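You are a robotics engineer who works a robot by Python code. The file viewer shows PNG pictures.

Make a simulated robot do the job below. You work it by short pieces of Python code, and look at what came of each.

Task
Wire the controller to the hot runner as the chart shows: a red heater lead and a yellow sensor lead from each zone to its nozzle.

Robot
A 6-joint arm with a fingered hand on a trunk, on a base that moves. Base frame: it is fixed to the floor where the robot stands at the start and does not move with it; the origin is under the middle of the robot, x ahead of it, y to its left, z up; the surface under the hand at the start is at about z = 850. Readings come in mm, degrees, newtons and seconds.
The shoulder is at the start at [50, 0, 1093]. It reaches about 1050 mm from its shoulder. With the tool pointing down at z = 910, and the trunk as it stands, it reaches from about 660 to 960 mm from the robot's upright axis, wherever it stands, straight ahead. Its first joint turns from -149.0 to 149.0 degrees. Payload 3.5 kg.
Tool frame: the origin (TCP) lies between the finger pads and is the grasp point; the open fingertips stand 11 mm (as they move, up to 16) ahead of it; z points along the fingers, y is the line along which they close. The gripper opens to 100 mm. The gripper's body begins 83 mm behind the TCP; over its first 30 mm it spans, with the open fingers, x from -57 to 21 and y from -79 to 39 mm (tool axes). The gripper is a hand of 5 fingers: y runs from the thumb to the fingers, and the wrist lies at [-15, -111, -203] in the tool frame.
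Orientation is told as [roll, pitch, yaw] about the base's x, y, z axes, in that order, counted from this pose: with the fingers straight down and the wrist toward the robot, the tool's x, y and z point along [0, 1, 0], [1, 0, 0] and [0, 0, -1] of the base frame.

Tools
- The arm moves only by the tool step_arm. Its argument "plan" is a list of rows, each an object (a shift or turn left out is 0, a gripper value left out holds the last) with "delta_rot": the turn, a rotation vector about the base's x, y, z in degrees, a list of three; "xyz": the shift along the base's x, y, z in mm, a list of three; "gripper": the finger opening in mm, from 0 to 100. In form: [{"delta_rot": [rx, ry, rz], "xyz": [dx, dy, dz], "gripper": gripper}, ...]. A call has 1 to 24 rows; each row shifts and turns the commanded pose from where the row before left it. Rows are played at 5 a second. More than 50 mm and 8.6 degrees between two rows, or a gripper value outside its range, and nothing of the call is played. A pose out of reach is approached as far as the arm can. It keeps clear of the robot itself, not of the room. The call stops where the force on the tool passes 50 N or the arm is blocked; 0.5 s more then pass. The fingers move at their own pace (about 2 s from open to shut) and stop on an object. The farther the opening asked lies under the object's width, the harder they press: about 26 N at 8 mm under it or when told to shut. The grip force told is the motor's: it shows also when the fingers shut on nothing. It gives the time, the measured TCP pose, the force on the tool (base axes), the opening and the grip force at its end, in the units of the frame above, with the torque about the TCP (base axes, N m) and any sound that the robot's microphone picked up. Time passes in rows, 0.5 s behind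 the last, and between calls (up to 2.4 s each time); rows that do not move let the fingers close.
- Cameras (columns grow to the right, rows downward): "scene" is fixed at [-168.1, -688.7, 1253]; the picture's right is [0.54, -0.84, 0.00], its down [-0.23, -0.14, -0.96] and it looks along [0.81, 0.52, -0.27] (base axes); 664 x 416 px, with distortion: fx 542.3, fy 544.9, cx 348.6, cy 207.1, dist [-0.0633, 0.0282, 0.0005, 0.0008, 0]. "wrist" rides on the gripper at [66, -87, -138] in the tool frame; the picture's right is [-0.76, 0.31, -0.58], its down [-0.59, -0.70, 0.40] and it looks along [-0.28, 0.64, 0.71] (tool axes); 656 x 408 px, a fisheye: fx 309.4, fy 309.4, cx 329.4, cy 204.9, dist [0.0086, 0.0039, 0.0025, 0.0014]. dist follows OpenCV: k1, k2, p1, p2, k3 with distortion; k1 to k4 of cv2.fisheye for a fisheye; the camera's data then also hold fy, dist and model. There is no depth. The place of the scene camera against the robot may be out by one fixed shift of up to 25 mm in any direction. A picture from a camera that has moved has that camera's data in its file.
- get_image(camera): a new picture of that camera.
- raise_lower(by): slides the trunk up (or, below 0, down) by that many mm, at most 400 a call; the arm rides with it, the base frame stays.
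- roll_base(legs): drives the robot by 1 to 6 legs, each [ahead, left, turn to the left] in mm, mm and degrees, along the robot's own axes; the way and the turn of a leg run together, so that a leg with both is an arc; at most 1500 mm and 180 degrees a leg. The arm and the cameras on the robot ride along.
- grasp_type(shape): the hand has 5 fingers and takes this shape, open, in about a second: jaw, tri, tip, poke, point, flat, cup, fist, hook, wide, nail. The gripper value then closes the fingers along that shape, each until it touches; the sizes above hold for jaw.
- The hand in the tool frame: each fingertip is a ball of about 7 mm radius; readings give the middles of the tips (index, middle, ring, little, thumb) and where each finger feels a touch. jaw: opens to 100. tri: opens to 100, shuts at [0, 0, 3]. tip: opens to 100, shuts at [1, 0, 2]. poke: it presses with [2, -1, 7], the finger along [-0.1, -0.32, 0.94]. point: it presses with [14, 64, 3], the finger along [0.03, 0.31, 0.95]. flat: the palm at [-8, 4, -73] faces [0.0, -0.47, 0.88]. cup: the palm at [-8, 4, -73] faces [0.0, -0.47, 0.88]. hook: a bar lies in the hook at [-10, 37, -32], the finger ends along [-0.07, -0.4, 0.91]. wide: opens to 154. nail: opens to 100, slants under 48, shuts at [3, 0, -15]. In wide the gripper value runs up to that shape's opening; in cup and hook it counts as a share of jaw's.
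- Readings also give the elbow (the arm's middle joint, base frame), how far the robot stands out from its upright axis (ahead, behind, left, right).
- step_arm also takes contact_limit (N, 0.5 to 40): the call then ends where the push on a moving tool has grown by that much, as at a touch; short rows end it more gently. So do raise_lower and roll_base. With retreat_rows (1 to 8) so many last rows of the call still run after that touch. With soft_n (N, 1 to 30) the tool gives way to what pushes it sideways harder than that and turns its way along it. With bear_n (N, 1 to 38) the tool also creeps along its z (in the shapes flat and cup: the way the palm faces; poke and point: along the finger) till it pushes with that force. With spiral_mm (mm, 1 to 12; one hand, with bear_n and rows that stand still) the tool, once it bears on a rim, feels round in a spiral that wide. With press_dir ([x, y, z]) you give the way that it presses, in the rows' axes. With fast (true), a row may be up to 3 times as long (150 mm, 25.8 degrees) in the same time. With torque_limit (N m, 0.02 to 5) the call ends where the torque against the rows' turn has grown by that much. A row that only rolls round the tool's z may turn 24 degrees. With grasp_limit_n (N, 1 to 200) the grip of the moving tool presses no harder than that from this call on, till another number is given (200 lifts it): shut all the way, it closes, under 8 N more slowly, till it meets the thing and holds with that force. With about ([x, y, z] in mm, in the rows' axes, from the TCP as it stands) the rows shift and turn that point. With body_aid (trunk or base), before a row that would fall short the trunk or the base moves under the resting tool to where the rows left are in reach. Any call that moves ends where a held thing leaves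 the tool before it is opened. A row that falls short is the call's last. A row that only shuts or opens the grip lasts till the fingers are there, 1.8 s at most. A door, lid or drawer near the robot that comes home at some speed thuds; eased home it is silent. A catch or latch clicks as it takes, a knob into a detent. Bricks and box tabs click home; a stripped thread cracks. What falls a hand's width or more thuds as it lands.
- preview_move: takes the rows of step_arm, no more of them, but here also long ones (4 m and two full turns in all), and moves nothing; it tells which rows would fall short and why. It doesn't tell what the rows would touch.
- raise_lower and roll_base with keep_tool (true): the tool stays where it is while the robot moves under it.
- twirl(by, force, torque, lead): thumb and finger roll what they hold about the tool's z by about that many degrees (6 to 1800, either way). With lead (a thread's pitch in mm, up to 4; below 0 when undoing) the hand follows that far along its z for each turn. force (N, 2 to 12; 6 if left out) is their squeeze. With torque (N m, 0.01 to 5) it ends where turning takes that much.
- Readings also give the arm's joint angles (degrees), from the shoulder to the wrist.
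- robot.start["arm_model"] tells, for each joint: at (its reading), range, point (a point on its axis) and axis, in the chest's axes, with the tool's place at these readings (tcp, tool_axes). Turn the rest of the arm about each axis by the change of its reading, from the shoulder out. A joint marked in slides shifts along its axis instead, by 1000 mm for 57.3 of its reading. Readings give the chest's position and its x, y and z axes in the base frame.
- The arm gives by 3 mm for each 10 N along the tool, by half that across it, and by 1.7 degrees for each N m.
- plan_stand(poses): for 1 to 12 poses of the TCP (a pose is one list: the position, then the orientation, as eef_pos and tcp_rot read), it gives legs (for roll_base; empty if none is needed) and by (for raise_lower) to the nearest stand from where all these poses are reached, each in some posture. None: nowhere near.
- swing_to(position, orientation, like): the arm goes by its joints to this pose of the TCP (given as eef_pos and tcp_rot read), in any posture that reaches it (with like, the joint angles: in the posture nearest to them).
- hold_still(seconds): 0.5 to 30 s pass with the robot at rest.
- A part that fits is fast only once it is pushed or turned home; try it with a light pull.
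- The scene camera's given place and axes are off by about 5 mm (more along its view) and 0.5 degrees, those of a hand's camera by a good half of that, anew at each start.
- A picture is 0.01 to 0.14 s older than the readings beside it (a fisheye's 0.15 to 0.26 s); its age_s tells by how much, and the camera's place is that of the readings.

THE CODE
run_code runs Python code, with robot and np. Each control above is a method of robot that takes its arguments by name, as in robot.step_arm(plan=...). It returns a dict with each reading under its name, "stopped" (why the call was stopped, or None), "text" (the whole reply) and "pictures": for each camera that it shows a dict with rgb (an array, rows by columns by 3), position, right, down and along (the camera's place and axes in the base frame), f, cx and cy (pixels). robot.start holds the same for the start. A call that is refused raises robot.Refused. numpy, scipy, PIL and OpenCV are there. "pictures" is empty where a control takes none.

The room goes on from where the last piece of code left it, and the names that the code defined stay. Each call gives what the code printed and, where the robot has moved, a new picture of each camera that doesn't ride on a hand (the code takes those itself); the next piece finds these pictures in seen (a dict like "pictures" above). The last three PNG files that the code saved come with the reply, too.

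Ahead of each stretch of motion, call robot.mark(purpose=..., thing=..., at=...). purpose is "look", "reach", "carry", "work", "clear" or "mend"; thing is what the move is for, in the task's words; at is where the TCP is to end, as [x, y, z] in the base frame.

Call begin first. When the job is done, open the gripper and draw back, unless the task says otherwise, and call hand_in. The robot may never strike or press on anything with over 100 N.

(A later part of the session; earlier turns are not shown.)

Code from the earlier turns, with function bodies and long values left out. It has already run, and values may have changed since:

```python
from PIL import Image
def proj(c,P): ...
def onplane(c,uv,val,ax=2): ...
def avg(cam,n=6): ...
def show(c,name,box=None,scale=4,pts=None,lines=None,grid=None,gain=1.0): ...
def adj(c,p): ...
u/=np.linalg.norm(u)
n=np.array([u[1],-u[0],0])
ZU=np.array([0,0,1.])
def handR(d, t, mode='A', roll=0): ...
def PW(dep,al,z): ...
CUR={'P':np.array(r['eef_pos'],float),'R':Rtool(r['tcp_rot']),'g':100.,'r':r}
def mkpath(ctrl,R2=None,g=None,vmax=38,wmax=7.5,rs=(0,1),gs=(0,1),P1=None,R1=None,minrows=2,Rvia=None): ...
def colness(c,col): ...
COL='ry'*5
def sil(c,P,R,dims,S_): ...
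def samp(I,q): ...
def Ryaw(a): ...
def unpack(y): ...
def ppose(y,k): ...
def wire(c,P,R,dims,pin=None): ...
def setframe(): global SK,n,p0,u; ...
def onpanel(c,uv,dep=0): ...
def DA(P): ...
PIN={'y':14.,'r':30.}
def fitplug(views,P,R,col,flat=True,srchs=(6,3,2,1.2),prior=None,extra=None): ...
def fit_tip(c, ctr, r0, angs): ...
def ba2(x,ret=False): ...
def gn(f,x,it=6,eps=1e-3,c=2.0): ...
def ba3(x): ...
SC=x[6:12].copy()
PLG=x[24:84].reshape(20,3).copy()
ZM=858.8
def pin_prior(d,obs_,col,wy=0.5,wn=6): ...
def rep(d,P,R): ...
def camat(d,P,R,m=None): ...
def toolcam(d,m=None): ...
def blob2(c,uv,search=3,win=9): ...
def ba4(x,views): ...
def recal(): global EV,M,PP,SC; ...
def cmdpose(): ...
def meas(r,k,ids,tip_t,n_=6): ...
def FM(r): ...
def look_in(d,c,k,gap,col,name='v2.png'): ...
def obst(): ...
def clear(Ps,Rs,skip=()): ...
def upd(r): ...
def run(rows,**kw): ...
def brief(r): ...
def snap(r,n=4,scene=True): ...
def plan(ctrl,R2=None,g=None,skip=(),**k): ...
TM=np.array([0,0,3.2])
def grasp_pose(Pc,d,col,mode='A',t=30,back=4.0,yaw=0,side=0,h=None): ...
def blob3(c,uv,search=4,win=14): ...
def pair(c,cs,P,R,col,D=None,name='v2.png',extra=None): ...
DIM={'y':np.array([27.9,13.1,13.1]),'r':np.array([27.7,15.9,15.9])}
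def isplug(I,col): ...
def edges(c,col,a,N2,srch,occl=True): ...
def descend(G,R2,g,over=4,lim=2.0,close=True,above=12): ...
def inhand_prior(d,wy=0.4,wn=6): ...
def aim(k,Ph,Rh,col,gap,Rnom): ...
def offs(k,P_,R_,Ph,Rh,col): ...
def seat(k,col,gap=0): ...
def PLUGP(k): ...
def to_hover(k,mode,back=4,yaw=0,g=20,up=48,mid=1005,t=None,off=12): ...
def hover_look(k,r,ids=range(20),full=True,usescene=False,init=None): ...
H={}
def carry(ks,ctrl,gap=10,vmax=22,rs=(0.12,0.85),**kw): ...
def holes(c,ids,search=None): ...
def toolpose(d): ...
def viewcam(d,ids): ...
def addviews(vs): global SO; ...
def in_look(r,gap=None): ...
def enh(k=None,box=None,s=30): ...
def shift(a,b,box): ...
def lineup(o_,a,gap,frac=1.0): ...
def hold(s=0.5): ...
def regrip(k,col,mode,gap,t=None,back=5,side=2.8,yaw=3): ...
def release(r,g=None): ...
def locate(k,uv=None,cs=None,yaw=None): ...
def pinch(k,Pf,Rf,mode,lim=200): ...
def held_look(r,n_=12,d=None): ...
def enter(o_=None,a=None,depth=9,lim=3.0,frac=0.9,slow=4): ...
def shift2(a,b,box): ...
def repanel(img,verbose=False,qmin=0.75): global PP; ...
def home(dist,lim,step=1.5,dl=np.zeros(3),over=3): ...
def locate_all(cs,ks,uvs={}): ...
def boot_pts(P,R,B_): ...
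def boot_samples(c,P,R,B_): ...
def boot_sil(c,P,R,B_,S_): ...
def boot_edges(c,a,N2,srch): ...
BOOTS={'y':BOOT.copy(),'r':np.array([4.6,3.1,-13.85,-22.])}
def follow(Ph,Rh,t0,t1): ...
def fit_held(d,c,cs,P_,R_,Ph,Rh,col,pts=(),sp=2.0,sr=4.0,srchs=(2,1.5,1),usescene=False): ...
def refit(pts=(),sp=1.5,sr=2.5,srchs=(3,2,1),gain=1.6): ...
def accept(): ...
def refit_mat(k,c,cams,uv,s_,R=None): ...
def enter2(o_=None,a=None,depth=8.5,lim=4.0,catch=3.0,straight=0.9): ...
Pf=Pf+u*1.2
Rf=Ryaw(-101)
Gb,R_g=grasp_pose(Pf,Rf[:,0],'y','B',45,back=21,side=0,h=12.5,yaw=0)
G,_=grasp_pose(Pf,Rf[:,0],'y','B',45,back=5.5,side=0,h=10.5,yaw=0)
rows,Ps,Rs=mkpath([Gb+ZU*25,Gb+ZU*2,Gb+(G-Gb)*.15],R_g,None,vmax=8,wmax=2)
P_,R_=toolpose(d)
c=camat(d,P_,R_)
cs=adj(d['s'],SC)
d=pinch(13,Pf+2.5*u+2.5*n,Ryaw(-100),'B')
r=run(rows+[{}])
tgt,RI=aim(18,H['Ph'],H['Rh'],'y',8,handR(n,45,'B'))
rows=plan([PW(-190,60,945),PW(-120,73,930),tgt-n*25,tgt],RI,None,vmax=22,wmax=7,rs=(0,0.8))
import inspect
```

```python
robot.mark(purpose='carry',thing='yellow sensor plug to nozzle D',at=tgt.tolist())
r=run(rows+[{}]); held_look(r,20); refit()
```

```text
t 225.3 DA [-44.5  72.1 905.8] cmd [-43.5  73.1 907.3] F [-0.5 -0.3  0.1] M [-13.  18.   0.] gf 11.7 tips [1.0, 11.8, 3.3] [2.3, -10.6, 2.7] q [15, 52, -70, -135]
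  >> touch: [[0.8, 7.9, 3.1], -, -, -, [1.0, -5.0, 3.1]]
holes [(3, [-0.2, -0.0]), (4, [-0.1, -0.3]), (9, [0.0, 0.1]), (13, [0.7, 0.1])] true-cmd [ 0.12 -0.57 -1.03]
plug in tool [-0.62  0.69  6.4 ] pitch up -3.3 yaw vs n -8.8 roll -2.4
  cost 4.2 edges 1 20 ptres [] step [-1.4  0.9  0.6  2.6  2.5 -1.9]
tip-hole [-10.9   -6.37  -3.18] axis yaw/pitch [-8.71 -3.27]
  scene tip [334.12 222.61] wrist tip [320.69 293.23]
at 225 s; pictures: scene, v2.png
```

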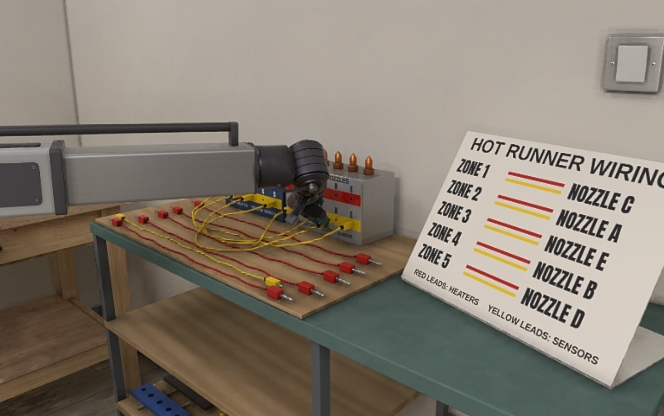

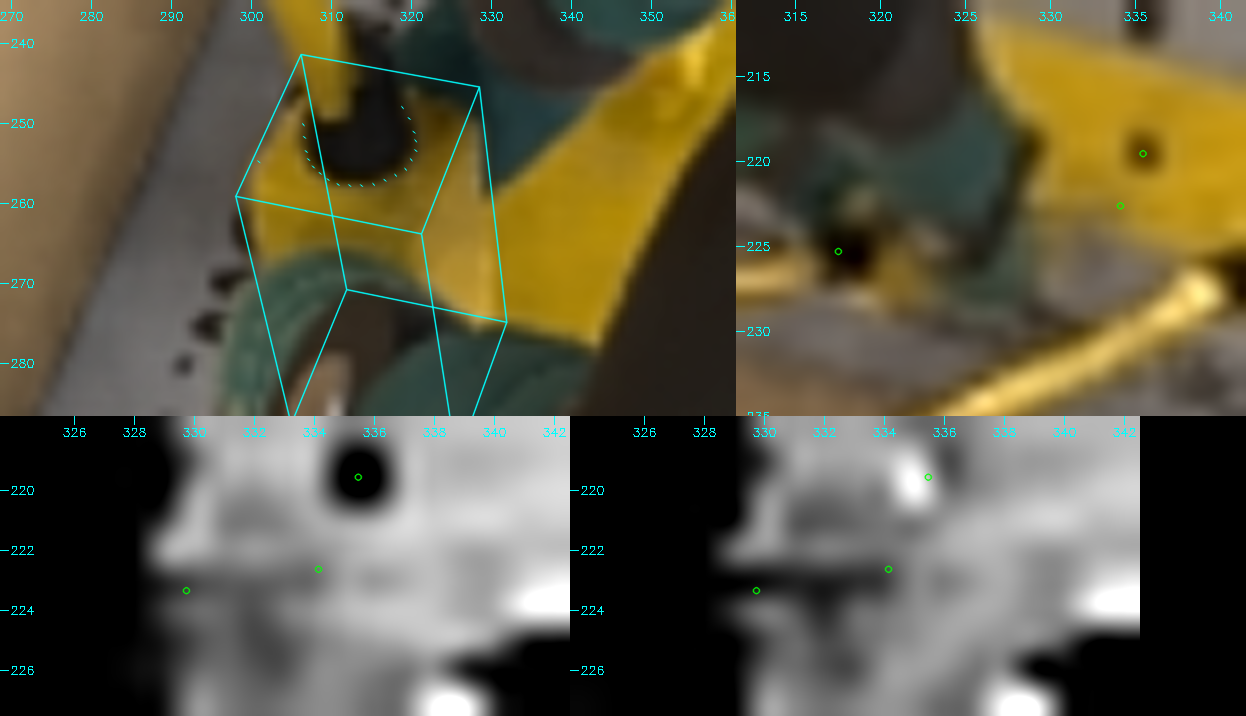

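```python
refit([('s','tip',(334.2,222.7),.3),('s',-16.5,(317.8,225.6),.5)])
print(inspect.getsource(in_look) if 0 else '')
im=show(H['c'],None,(230,200,430,380),5,gain=1.5,pts=proj(H['c'],[SK[18],SK[19],SK[17]]),grid=10); Image.fromarray(im).save('v1.png')
```

```text
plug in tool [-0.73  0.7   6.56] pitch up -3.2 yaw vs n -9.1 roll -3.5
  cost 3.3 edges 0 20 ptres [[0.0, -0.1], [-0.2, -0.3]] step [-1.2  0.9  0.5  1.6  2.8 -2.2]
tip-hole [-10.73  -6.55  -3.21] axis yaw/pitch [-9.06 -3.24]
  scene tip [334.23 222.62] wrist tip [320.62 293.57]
at 225 s; pictures: v2.png, v1.png
```

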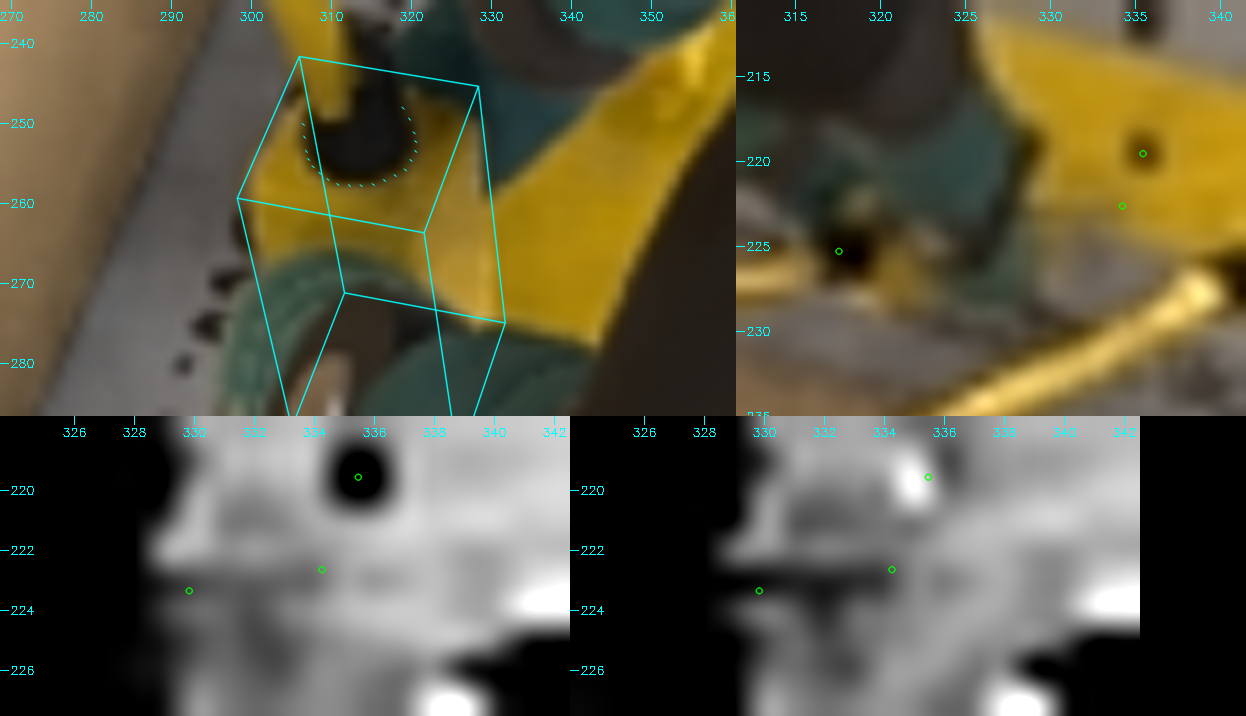

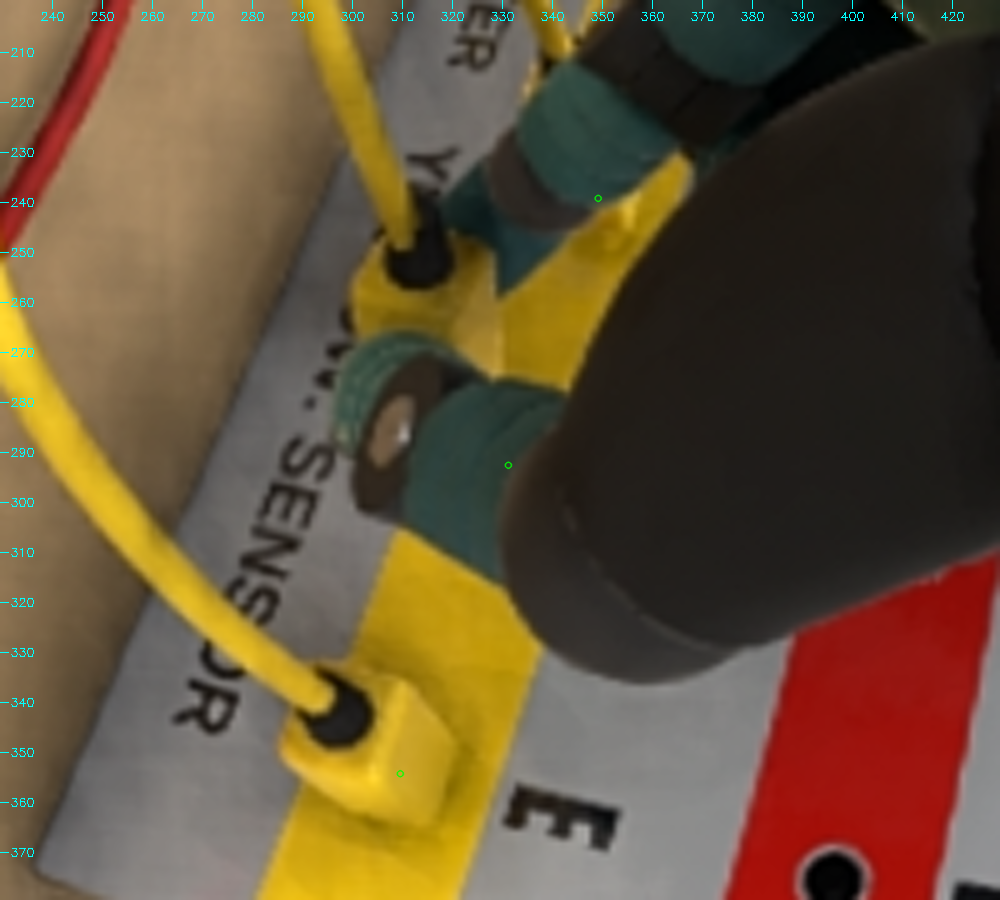

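```python
r=enter2([-10.7,-6.3,-3.1]); r=hold(); in_look(r)
```

```text
t 227.2 DA [-34.6  78.1 912.4] cmd [-33.8  79.1 910.4] F [-2.  -0.7  0.4] M [-23.  16. -30.] gf 22.4 tips [2.5, 11.1, 2.2] [-2.1, -10.0, 2.8] q [15, 52, -69, -134]
  >> touch: [[2.6, 8.1, 3.3], -, -, -, [-0.8, -4.7, 3.7]]
  >> stopped in row 7: the force on the tool changed by as much as was asked; the commanded pose now lies on the ro
t 227.7 DA [-34.8  78.4 912.4] cmd [-34.   79.2 910.5] F [-2.9 -0.5 -0. ] M [-5. 30. 10.] gf 26.3 tips [2.3, 11.5, 3.6] [-1.7, -9.2, 2.5] q [15, 52, -69, -134]
  >> touch: [[1.1, 8.0, 2.5], -, -, -, [-1.6, -5.4, 2.6]]
holes 1 gap by hand 16.4 body off axis [3.89 2.8 ]
at 228 s; pictures: scene, v2.png
```

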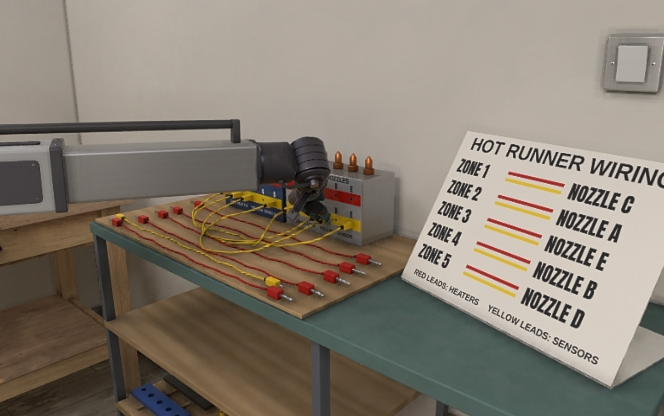

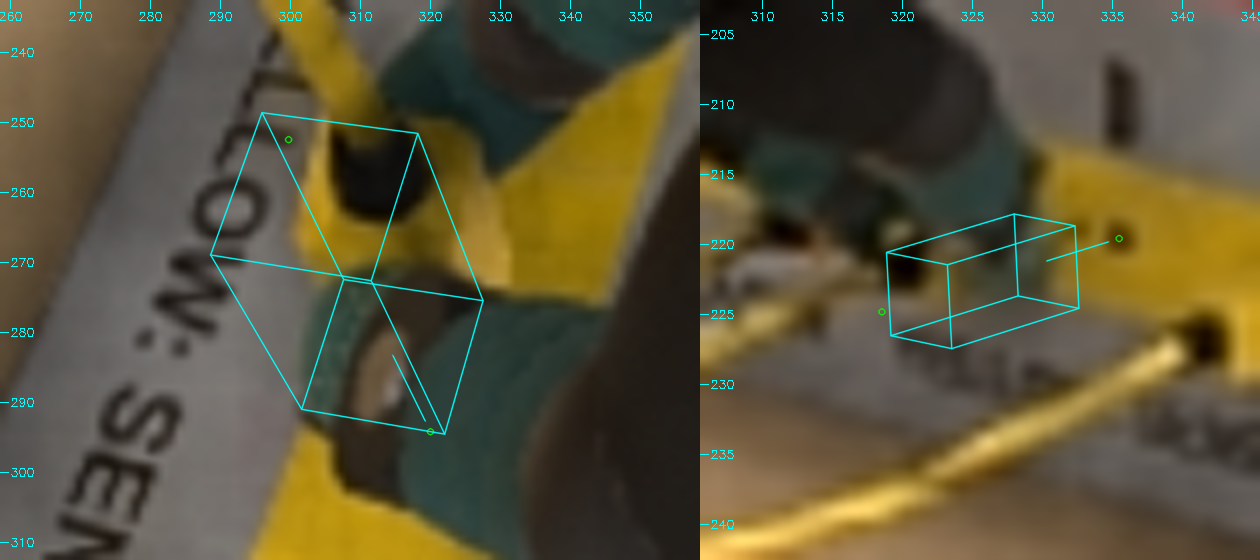

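```python
held_look(r,24); refit(sp=2,sr=5,srchs=(5,3,2,1))
```

```text
holes [(3, [-0.2, -0.0]), (4, [-0.1, -0.3]), (9, [0.1, 0.2]), (13, [0.2, 0.1])] true-cmd [-0.87 -0.63  0.27]
plug in tool [-0.51  1.89  6.49] pitch up -7.5 yaw vs n 9.5 roll -4.2
  cost 15.9 edges 14 27 ptres [] step [-1.1  0.3 -1.  -0.8  4.3 10.3]
tip-hole [-2.62  9.74 -0.87] axis yaw/pitch [ 9.38 -7.5 ]
  scene tip [331.4  219.28] wrist tip [322.35 279.05]
at 228 s; pictures: v2.png
```

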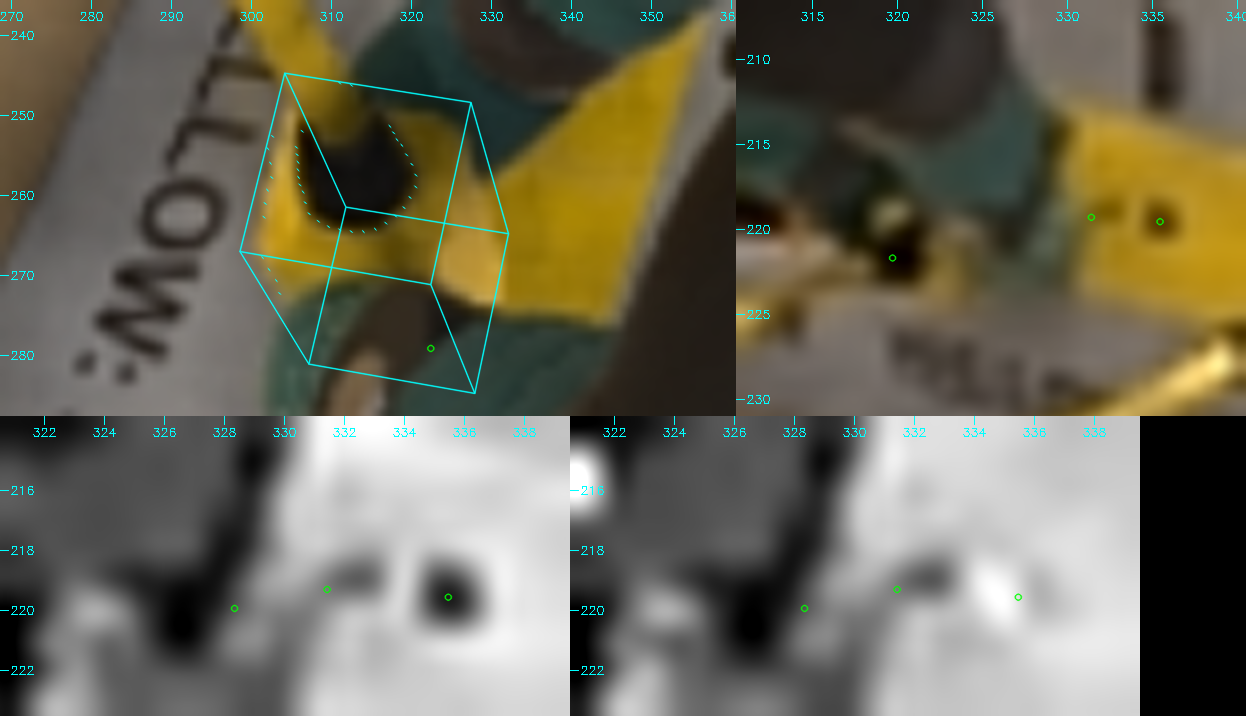

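```python
robot.mark(purpose='mend',thing='yellow sensor plug at nozzle D',at=(CUR['P']-n*4-u*6.5).tolist())
r=run([{'xyz':(-n*2.5).tolist()},{'xyz':(-n*1.5-u*2).tolist()},{'xyz':(-u*2.5).tolist()},{'xyz':(-u*2).tolist()},{},{}])
held_look(r,24); refit(sp=2,sr=5,srchs=(5,3,2,1))
```

```text
t 229.0 DA [-37.6  71.7 910.8] cmd [-38.3  72.4 910.4] F [-0.1 -0.2 -0.1] M [ 16.  23. -20.] gf 11.2 tips [1.1, 13.0, 3.0] [1.0, -10.2, 3.3] q [15, 52, -70, -135]
  >> touch: [[0.9, 8.5, 2.7], -, -, -, [1.2, -3.6, 3.4]]
holes [(3, [-0.2, 0.0]), (4, [-0.2, -0.2]), (9, [0.1, 0.1]), (13, [0.3, 0.1])] true-cmd [ 0.48 -0.28 -0.82]
plug in tool [-0.69  1.8   7.33] pitch up -5.6 yaw vs n -2.6 roll -0.9
  cost 4.1 edges 7 23 ptres [] step [-0.   0.  -0.9  2.8  1.8  2.2]
tip-hole [-4.33 -2.74 -1.63] axis yaw/pitch [-2.56 -5.61]
  scene tip [334.99 220.93] wrist tip [320.41 287.84]
at 229 s; pictures: scene, v2.png
```

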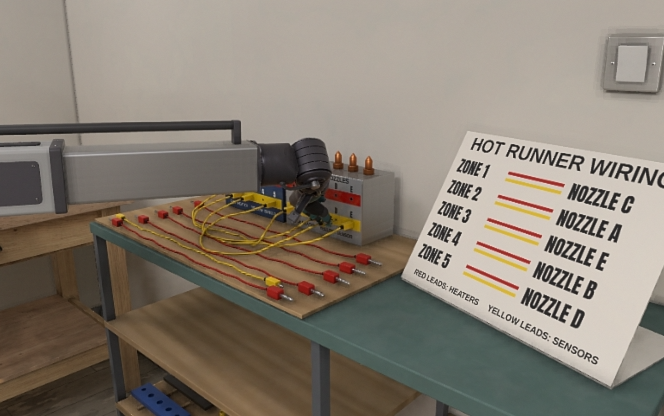

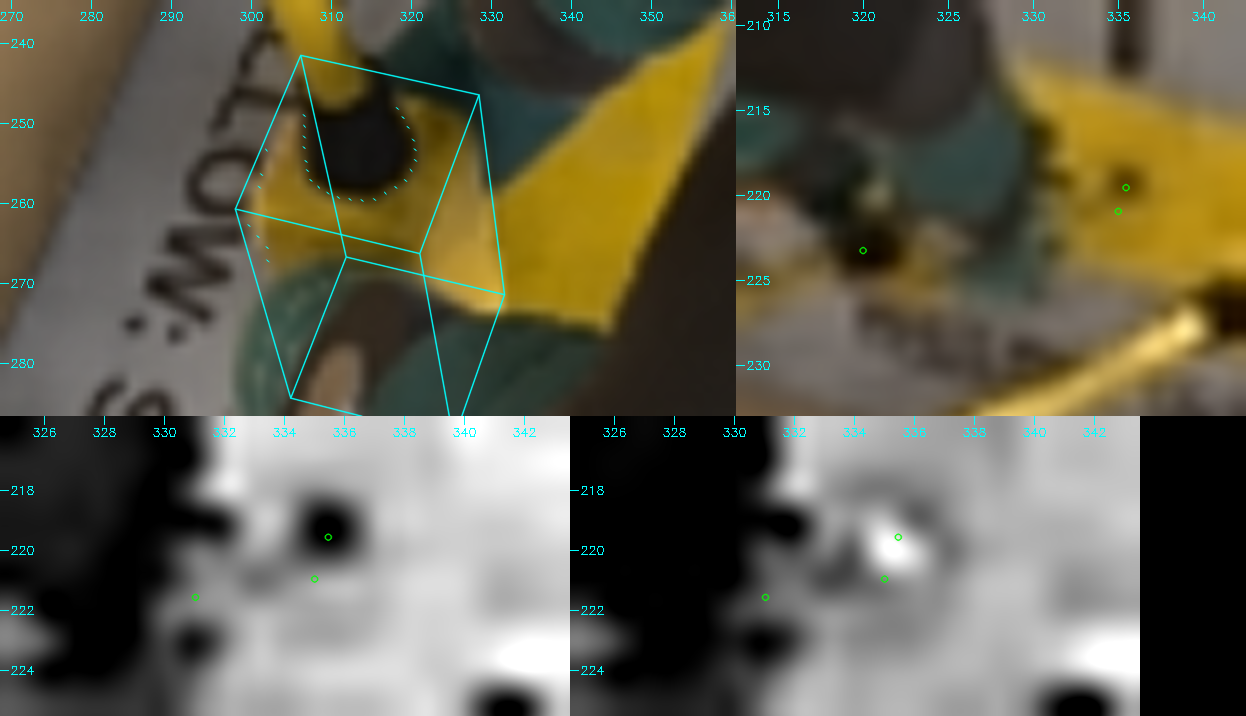

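```python
sc_=avg('scene',40); I=np.asarray(sc_['rgb'],float) if isinstance(sc_,dict) else sc_
cs=H['cs']; box=(322,212,342,228); out=[]
def ch(Ic):
    w=Ic[box[1]+3:box[3]-3,box[0]+8:box[2]]; lo,hi=np.percentile(w,1),np.percentile(w,99)
    return show(dict(cs,rgb=np.repeat(((Ic-lo)/(hi-lo)*215+20)[...,None],3,2)),None,box,30,grid=2,pts=proj(cs,[SK[18],SK[18]-n*3,SK[18]-n*10]))
a=show(dict(cs,rgb=I),None,box,30,grid=2,gain=1.5)
Image.fromarray(np.vstack([np.hstack([a,ch(I[...,0])]),np.hstack([ch(I[...,2]),ch(I[...,0]-I[...,2])])])).save('v1.png')
print(proj(cs,[SK[18],SK[18]-n*10,SK[18]+u*10,SK[18]+ZU*10]))
```

```text
[[335.44 219.54]
 [332.28 220.52]
 [332.14 218.63]
 [335.44 215.13]]
at 229 s; pictures: v1.png
```

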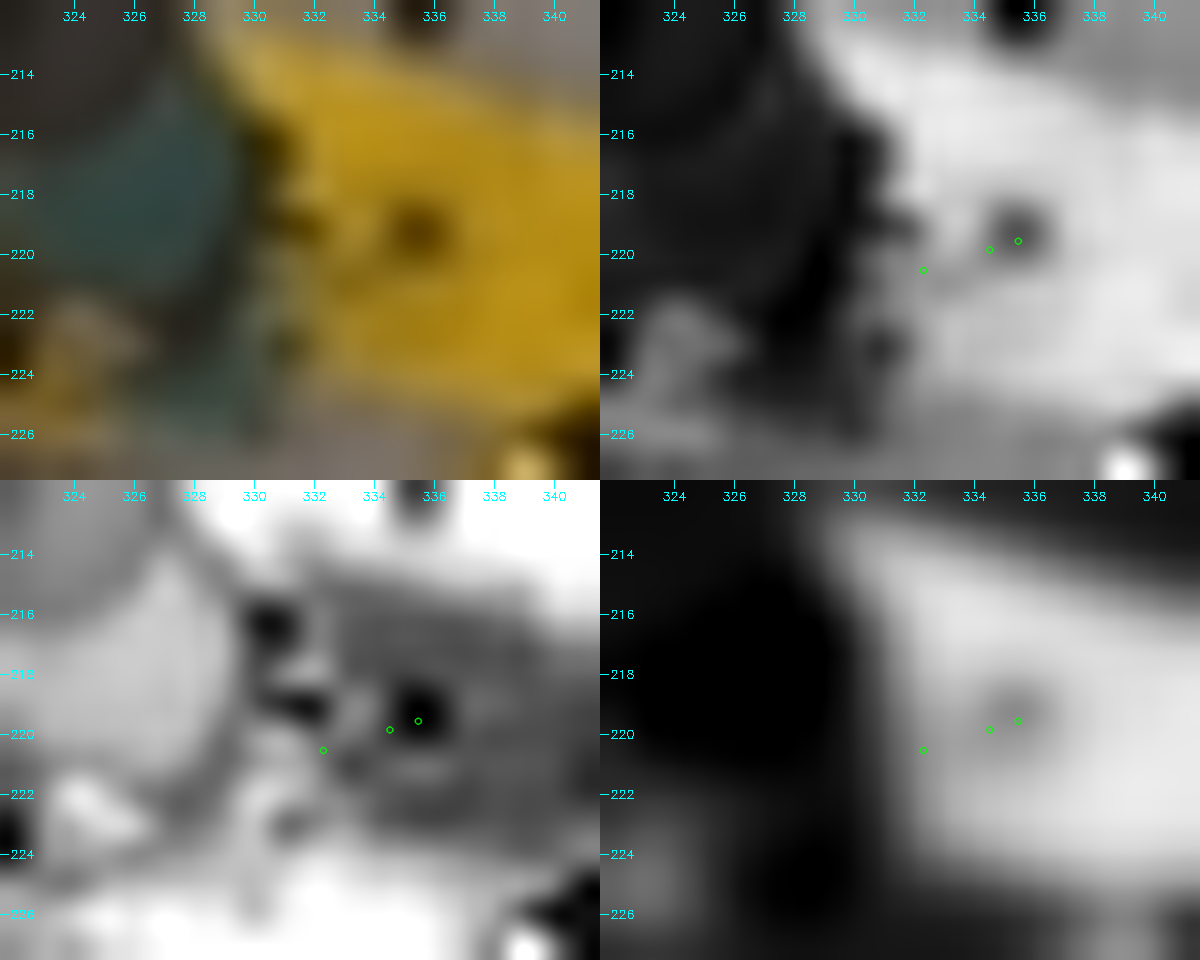

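```python
r=enter2([-3.0,-1.2,-1.2]); r=hold(); in_look(r)
```

```text
t 231.5 DA [-30.4  72.3 909.9] cmd [-30.5  72.7 909.5] F [-0.8 -0.4  0. ] M [-20.  -3.   0.] gf 25.4 tips [2.2, 11.9, 2.8] [-0.7, -9.4, 3.1] q [16, 52, -70, -135]
  >> touch: [[1.3, 9.2, 3.4], -, -, -, [-0.9, -3.9, 3.0]]
  >> stopped in row 10: the force on the tool changed by as much as was asked; the commanded pose now lies on the r
t 232.0 DA [-30.6  72.5 909.8] cmd [-30.8  72.5 909.4] F [-1.8 -0.1 -0.2] M [-15.  28.  10.] gf 14.9 tips [0.7, 12.4, 3.5] [-0.5, -9.8, 3.2] q [16, 52, -70, -135]
  >> touch: [[1.0, 7.5, 2.6], -, -, -, [-1.0, -5.2, 3.0]]
holes 1 gap by hand 11.0 body off axis [-0.92  1.06]
at 232 s; pictures: scene, v2.png
```

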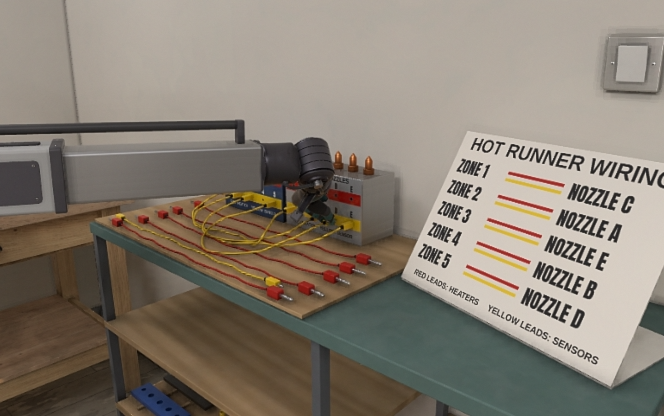

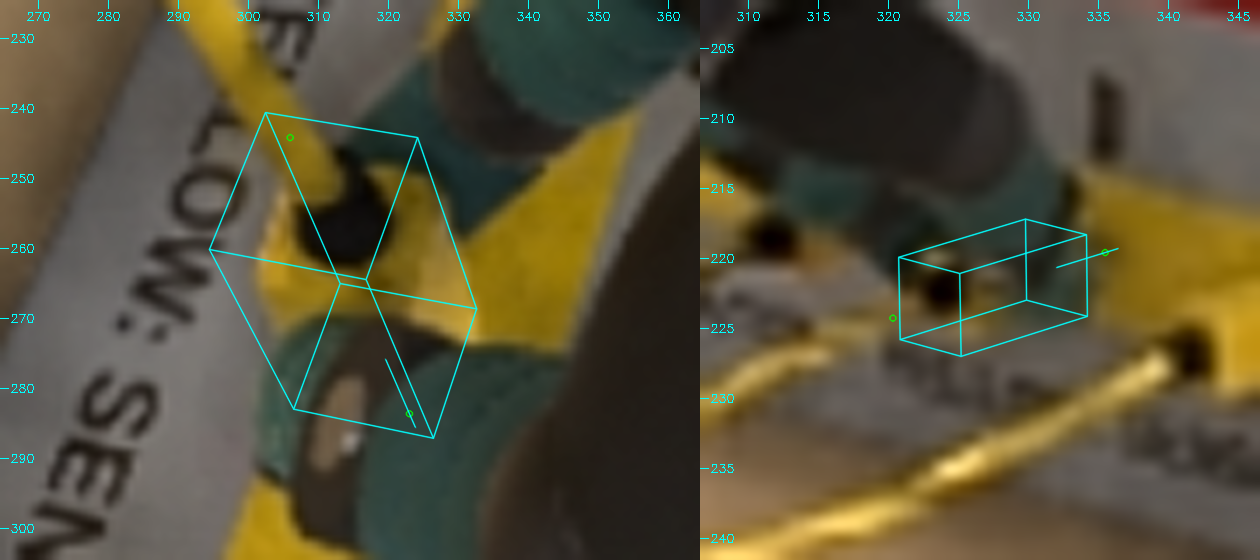

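```python
r=home(18,19,dl=-ZU*2.3+u*0.3,over=3)
print(r['text'][:600])
if 'snap' in r['text']:
    r=release(r); in_look(r,0)
else:
    r=hold(); in_look(r)
```

```text
t 234.7 DA [-19.   72.5 909. ] cmd [-12.9  72.5 906.8] F [-18.2   0.7   1.2] M [-10.  59. 110.] gf 26.1 tips [0.7, 12.4, 3.5] [1.3, -9.2, 3.1] q [16, 52, -70, -135]
  >> touch: [[1.3, 8.2, 3.1], -, -, -, [0.4, -4.2, 2.7]]
  >> heard: snap
t: 234.7
eef_pos: [746.8, -64.6, 909.0]
tcp_rot: [-43.3, 0.3, 76.4]
force: [-17.8, 3.8, 1.2]
moment: [0.0, 0.06, 0.11]
grip_width: 5.3
grasp_force: 26.1
shape: tip
fingertips: [[0.7, 12.4, 3.5], [-7.7, -15.6, -49.7], [-23.4, -20.6, -55.8], [-33.1, -17.6, -63.1], [1.3, -9.2, 3.1]]
touch: [[1.3, 8.2, 3.1], -, -, -, [0.4, -4.2, 2.7]]
joint angles: [31.9, 88.0, 0.0, 16.5, 52.2, -69.5, -134.6]
elbow: [514.6, -87.4, 1069.6]
joints allow a turn about the tool's z of: [240.0, -60.0]
trunk travel left (down, up): [-588.0, 122.0]
robot x, y, heading: [-99.1, 264.1, -0.7]
stands out: [866.0, 344.0, 310.0
t 237.0 DA [-23.1  72.9 906.3] cmd [-22.8  73.3 907. ] F [-0.  -1.  -0.6] M [-16. -23.  30.] gf 0.1 tips [0.5, 19.1, 3.6] [0.1, -20.5, 3.4] q [16, 52, -69, -135]
holes 1 gap by hand 3.3 body off axis [-0.68 -2.68]
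at 237 s; pictures: scene, v2.png
```

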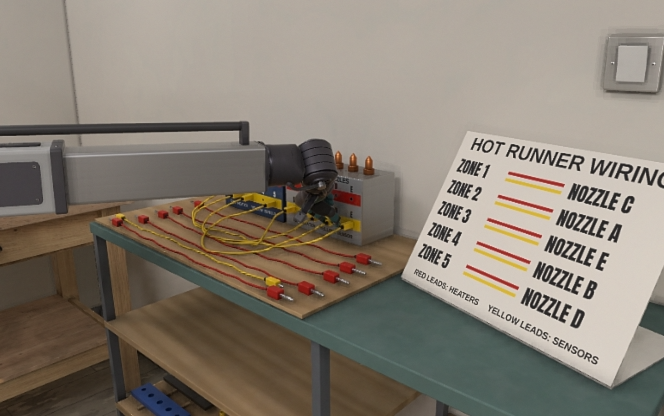

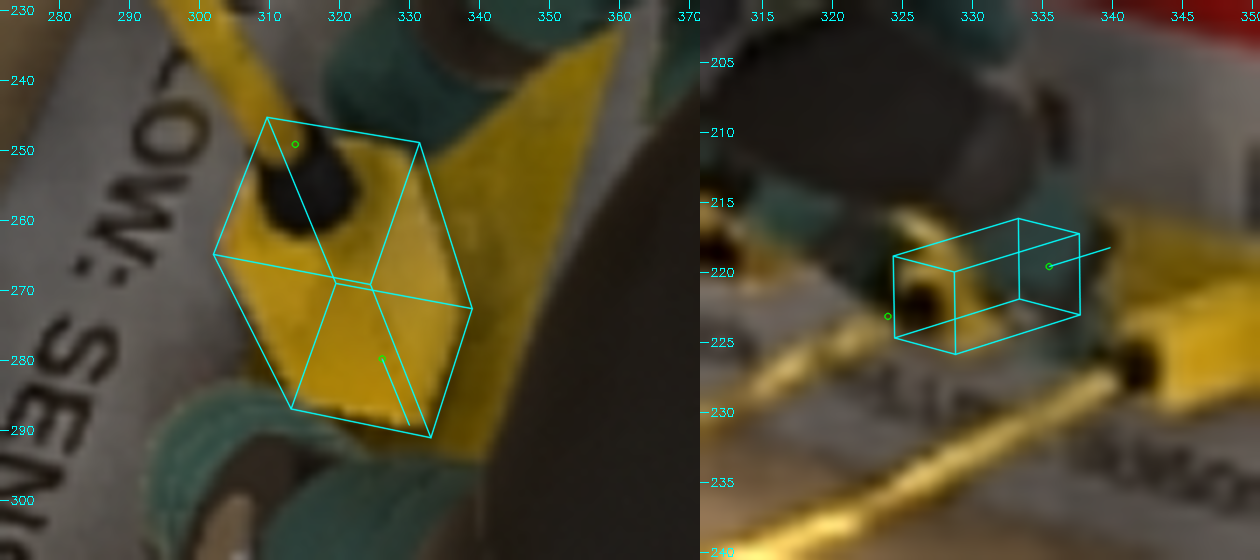

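```python
print(DIM,PIN,BOOTS,TM)
cs=adj(avg('scene',16),SC)
L=[]
for k in (0,1,2,4,6,8,10,11,12,14,16,18):
    P,R=PLUGP(k); L+=wire(cs,P,R,DIM[COL[k%10]],PIN[COL[k%10]]); print(k,DA(P),np.degrees(np.arctan2(R[:,0]@n,abs(R[:,0]@u))))
a=show(cs,None,(100,195,230,240),9,lines=L,grid=10,gain=1.2); b=show(cs,None,(250,245,380,305),9,lines=L,grid=10,gain=1.2)
Image.fromarray(np.vstack([a,b])).save('v1.png')
```

```text
{'y': array([27.9, 13.1, 13.1]), 'r': array([27.7, 15.9, 15.9])} {'y': 14.0, 'r': 30.0} {'y': array([  3.85,   2.74, -13.95, -22.  ]), 'r': array([  4.6 ,   3.1 , -13.85, -22.  ])} [0.  0.  3.2]
0 [-287.46  532.26  866.75] -0.19978761407989884
1 [-258.58  560.84  865.35] -0.19978761407989884
2 [-232.64  505.86  866.75] -0.3502514467869205
4 [-177.5   506.31  866.75] 0.12384924588361358
6 [-122.29  506.44  866.75] -0.20307580559141328
8 [-67.59 506.56 866.75] -1.2803329957675325
10 [-285.8   -55.16  866.75] 4.467786998959285
11 [-259.7   -17.76  865.35] -0.56127368763635
12 [-230.07  -80.    866.75] 0.639268384247664
14 [-175.22  -78.88  866.75] -1.0691534590615293
16 [-121.4   -69.34  866.75] 1.036351249589132
18 [-66.14 -62.15 866.75] -0.20547630580613982
at 237 s; pictures: v1.png
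```

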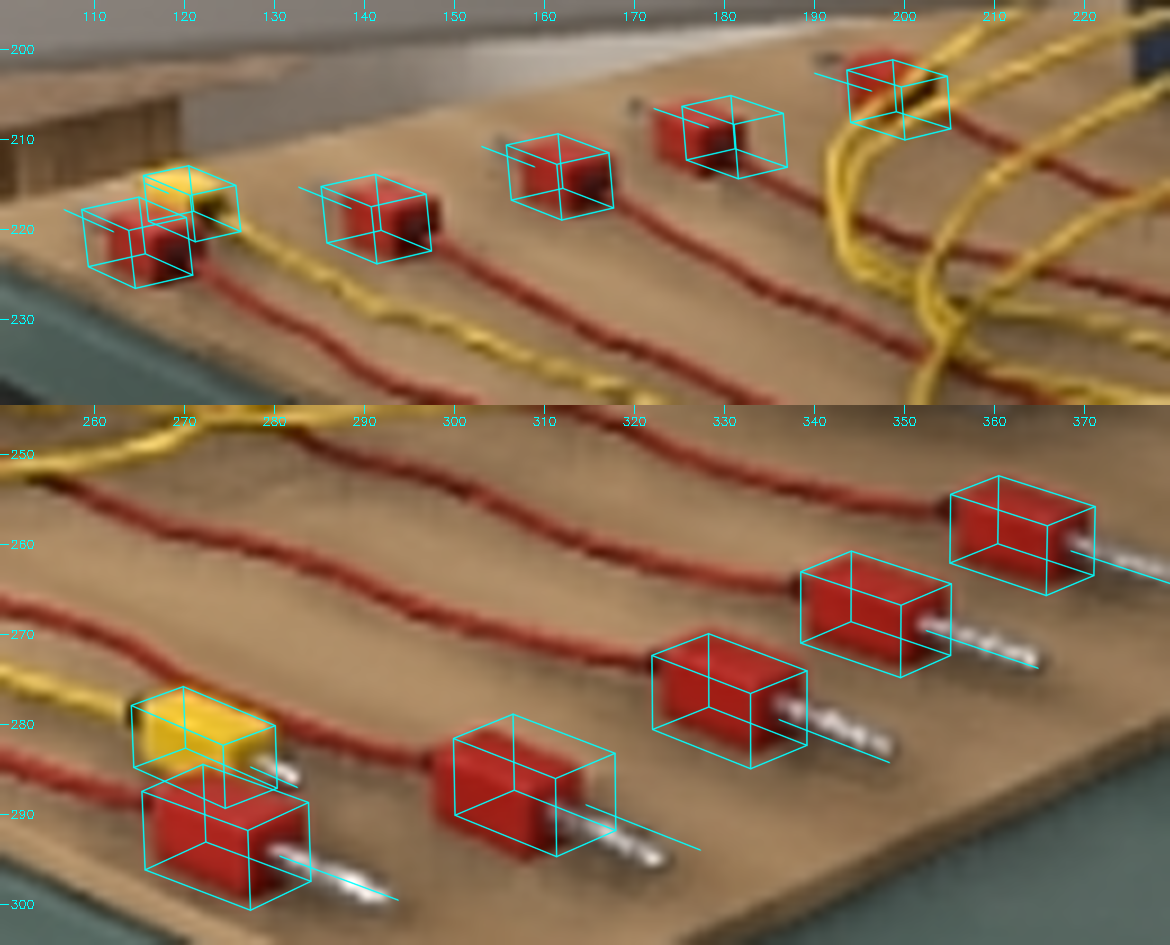

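```python
locate_all(cs,[10,11,12,14,16,18],{12:(305.5,287.5)})
rows,G=to_hover(1,'A',back=22,g=19,up=45,off=10)
robot.mark(purpose='reach',thing='left plug of the fifth yellow sensor lead',at=G.tolist())
r=run(rows+[{}]); d,c,cs,Pf,Rf=hover_look(1,r)
```

```text
10 [-284.2   -54.2   866.75] yaw -91.9 24 10.2
11 [-257.42  -12.52  865.35] yaw -59.7 16 5.2
12 [-237.    -79.55  866.75] yaw -100.9 24 2.7
14 [-172.49  -77.16  866.75] yaw -102.4 24 3.9
16 [-121.11  -69.38  866.75] yaw -98.5 23 3.1
18 [-65.84 -62.04 866.75] yaw -100.6 21 2.4
18 rows; every row is in reach {'p17': (14.3, 0, 0), 'p19': (14.0, 0, 1), 'p18': (1.6, 0, 1)} hover [-268.49  537.21  916.57]
t 241.6 DA [-268.8  536.8  914.9] cmd [-268.4  537.2  916.3] F [0.  0.4 1.5] M [31. -5. 10.] gf 0.2 tips [0.0, 16.0, 2.8] [-0.6, -16.8, 2.5] q [2, 16, -46, 22]
plug [-258.4   565.09  865.35] moved [0.89 4.16 0.08] cost 1.8 54
at 242 s; pictures: scene, v1.png
```

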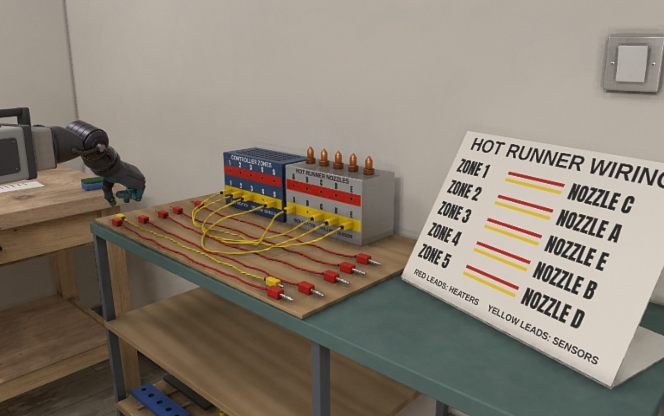

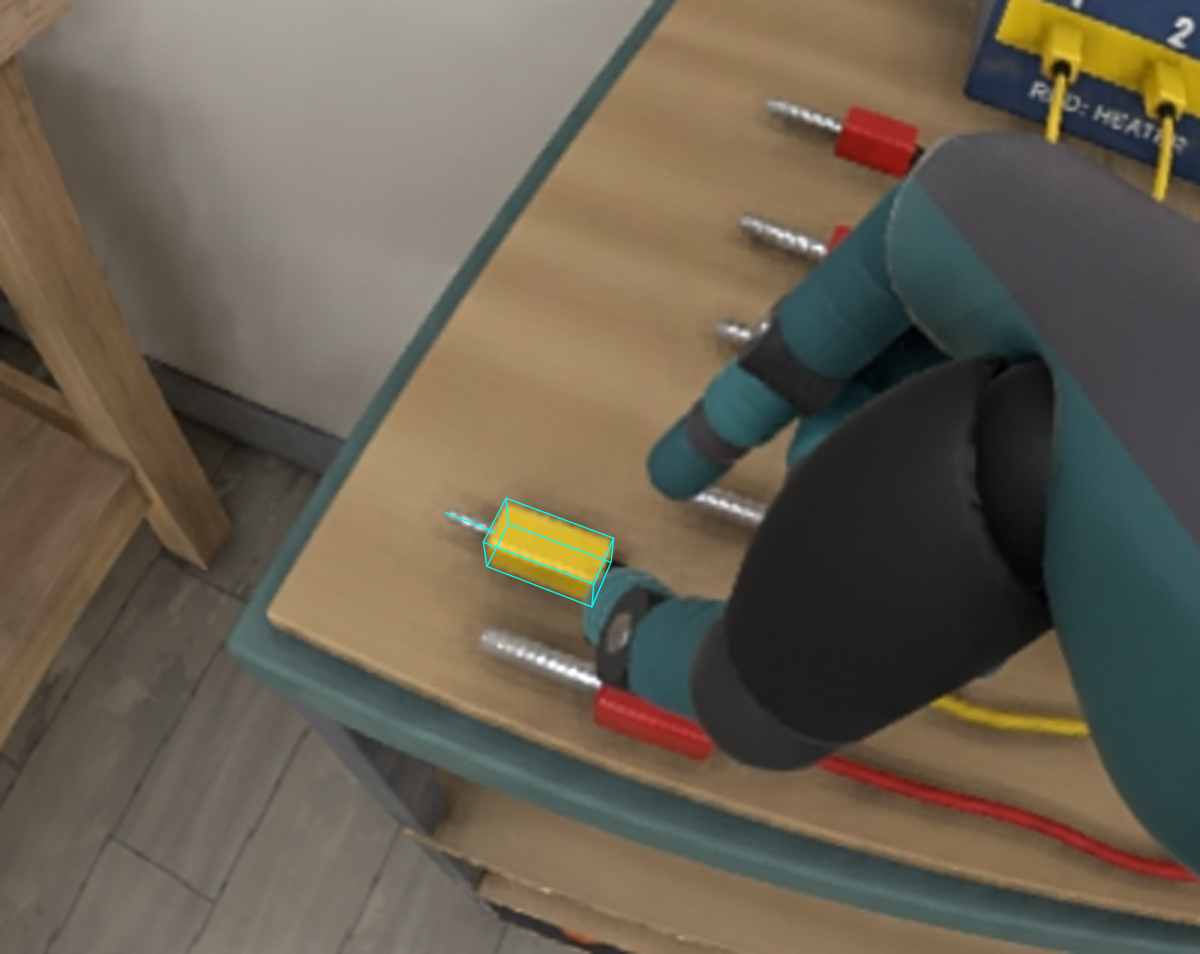

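```python
yawu=np.degrees(np.arctan2(u[1],u[0]))
PLG[11]=[*PW(-259.7,-17.8,865)[:2],yawu-180]
for k,uv in {0:(261,302.3),8:(356.7,124.7),6:(347.3,164),4:(339.3,199.7)}.items():
    print(k,'tip',DA(onplane(c,uv,ZM+7.95)[0]))
P0_,R0_=refit_mat(0,c,[c],(261,302.3),43.85); P8_,R8_=refit_mat(8,c,[c],(356.7,124.7),43.85)
G,R_g=grasp_pose(Pf,Rf[:,0],'y','A',30,back=5,side=0.3,h=9.5)
print(DA(G))
im=show(c,None,(230,100,430,360),4,lines=wire(c,P0_,R0_,DIM['r'],30)+wire(c,P8_,R8_,DIM['r'],30),gain=1.15); Image.fromarray(im).save('v1.png')
```

```text
0 tip [-285.31  569.76  866.75]
8 tip [-58.06 562.93 866.75]
6 tip [-127.57  554.32  866.75]
4 tip [-174.83  547.94  866.75]
plug [-284.98  526.92  866.75] moved [0.35 0.96 0.01] cost 1.7 32
plug [-60.1  520.56 866.75] moved [-2.72  1.96 -3.34] cost 12.3 45
[-258.67  558.49  871.07]
at 242 s; pictures: v1.png
```

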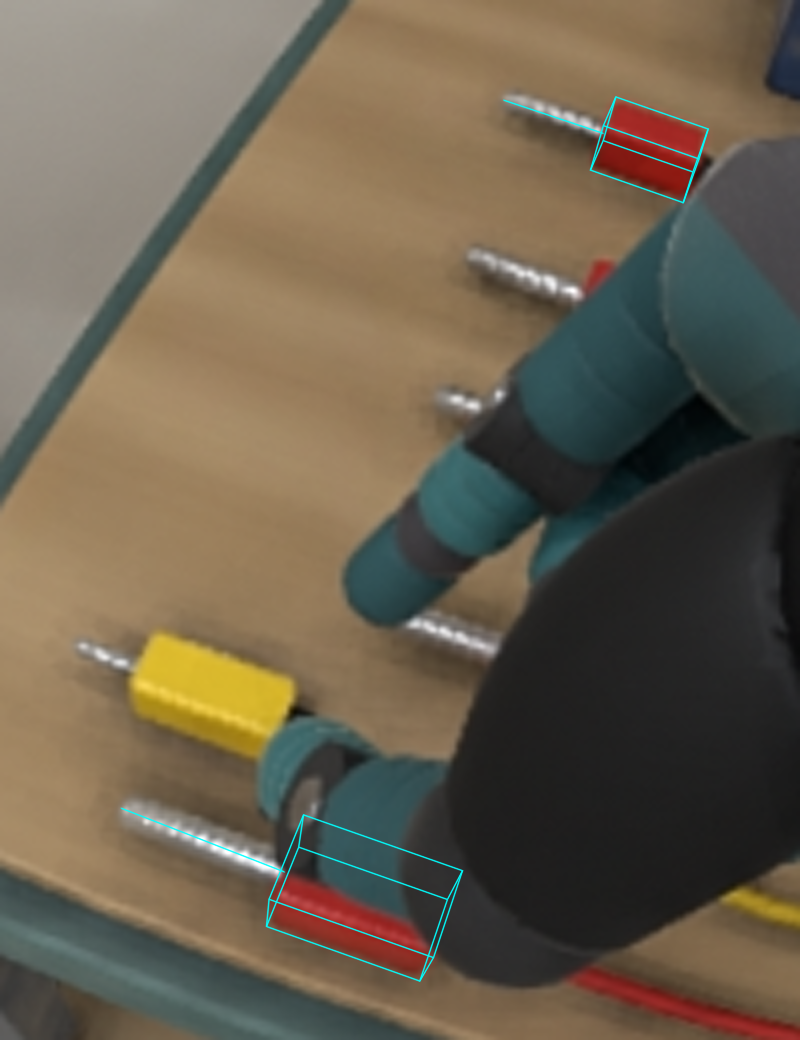

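```python
setP=lambda k,P,R:PLG.__setitem__(k,[P[0],P[1],np.degrees(np.arctan2(R[1,0],R[0,0]))])
setP(0,P0_,R0_); setP(8,P8_,R8_)
for k,(dd_,aa_) in {6:(-127.5,511),4:(-175,504.5)}.items(): PLG[k,:2]=PW(dd_,aa_,866)[:2]
r=descend(G,R_g,None,close=False)
```

```text
{'mat': (14.3, 8, 10)}
t 245.0 DA [-257.   558.7  870.8] cmd [-258.7  558.6  870.9] F [-0.5 -0.4 -0.7] M [-21.   6.  10.] gf 0.1 tips [0.0, 16.0, 2.8] [-0.6, -16.8, 2.5] q [3, 16, -40, 22]
  >> stopped in row 12: the force on the tool changed by as much as was asked; the commanded pose now lies on the r
vs G [ 0.02  0.08 -0.12]
at 245 s; pictures: scene
```

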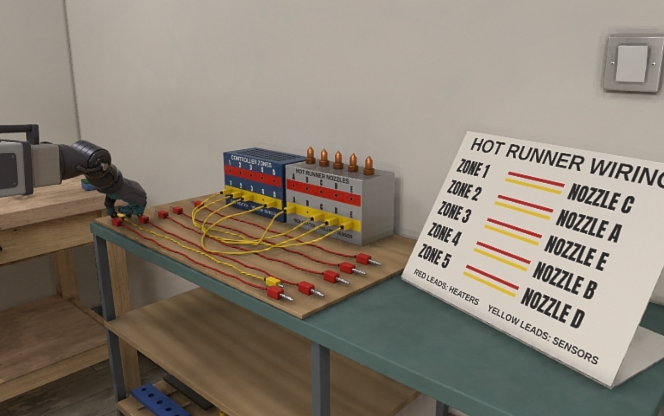

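```python
d=pinch(1,Pf,Rf,'A')
rows,tgt=carry(13,[PW(-240,470,975),PW(-150,330,960)],gap=7)
ct=toolcam(d); im=show(ct,None,(220,200,420,350),5,lines=wire(ct,H['Ph'],H['Rh'],DIM['y'],14),gain=1.3); Image.fromarray(im).save('v1.png')
```

```text
t 246.3 DA [-256.9  558.5  870.9] cmd [-258.7  558.3  871.2] F [-0.  -0.1  0.3] M [ 21.  -6. -10.] gf 8.4 tips [0.7, 12.0, 3.6] [0.3, -14.9, 2.8] q [3, 16, -40, 22]
  >> touch: [[1.2, 6.5, 2.7], -, -, -, [-1.9, -10.6, 6.4]]
plug in tool [ 3.53 -0.63  6.4 ] pitch up 29.5 yaw vs n 10.5 roll -1.8
  cost 4.2 edges 34 0 ptres [] step [ 0.7  0.5 -2.  -1.8  0.4 -0.3]
19 rows; every row is in reach {'p12': (9.0, 19, 10), 'p14': (14.1, 19, 0), 'mat': (14.4, 0, 10)}
at 246 s; pictures: scene, v1.png
```

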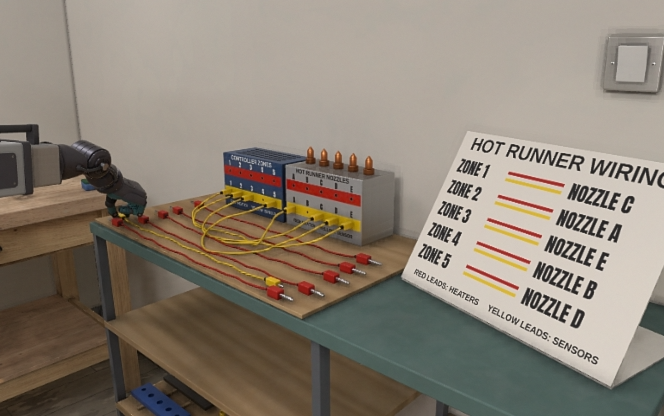

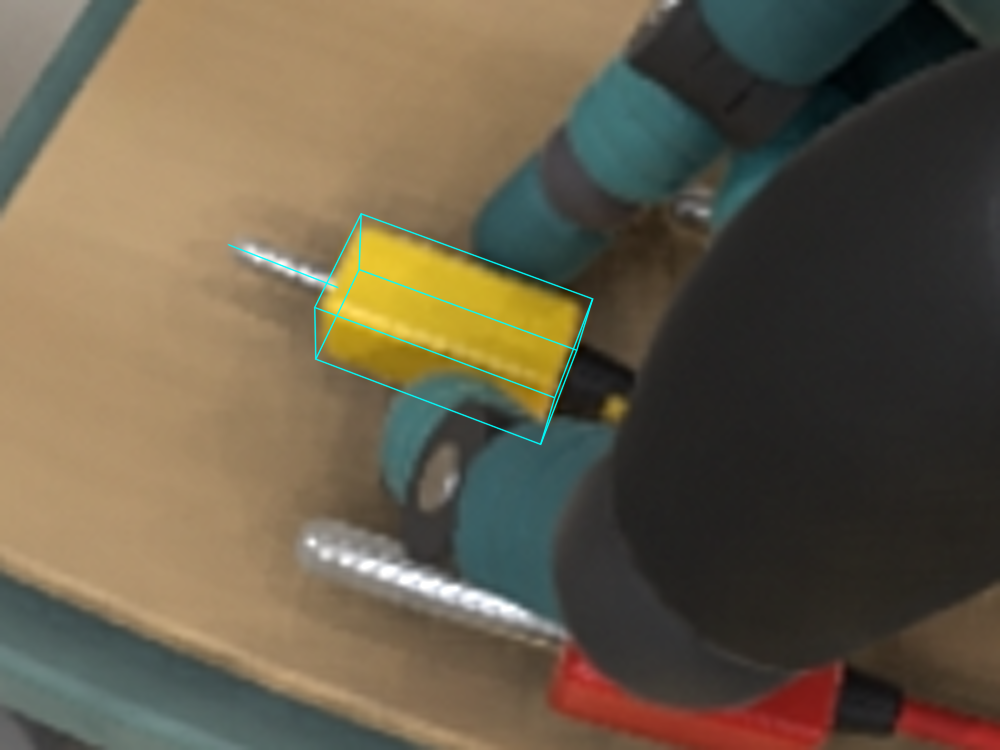

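```python
r=hold(); d=snap(r,n=6,scene=False); ct=toolcam(d)
im=show(ct,None,(220,200,420,350),5,lines=wire(ct,H['Ph'],H['Rh'],DIM['y'],14),gain=1.3); Image.fromarray(im).save('v1.png')
```

```text
t 246.8 DA [-257.   558.6  870.7] cmd [-259.5  558.2  871.8] F [-0.1 -0.  -0.4] M [  0.   0. -10.] gf 11.7 tips [1.4, 10.7, 3.1] [0.1, -12.1, 1.6] q [3, 16, -40, 22]
  >> touch: [[2.0, 5.6, 2.9], -, -, -, [0.9, -7.2, 1.8]]
at 247 s; pictures: scene, v1.png
```

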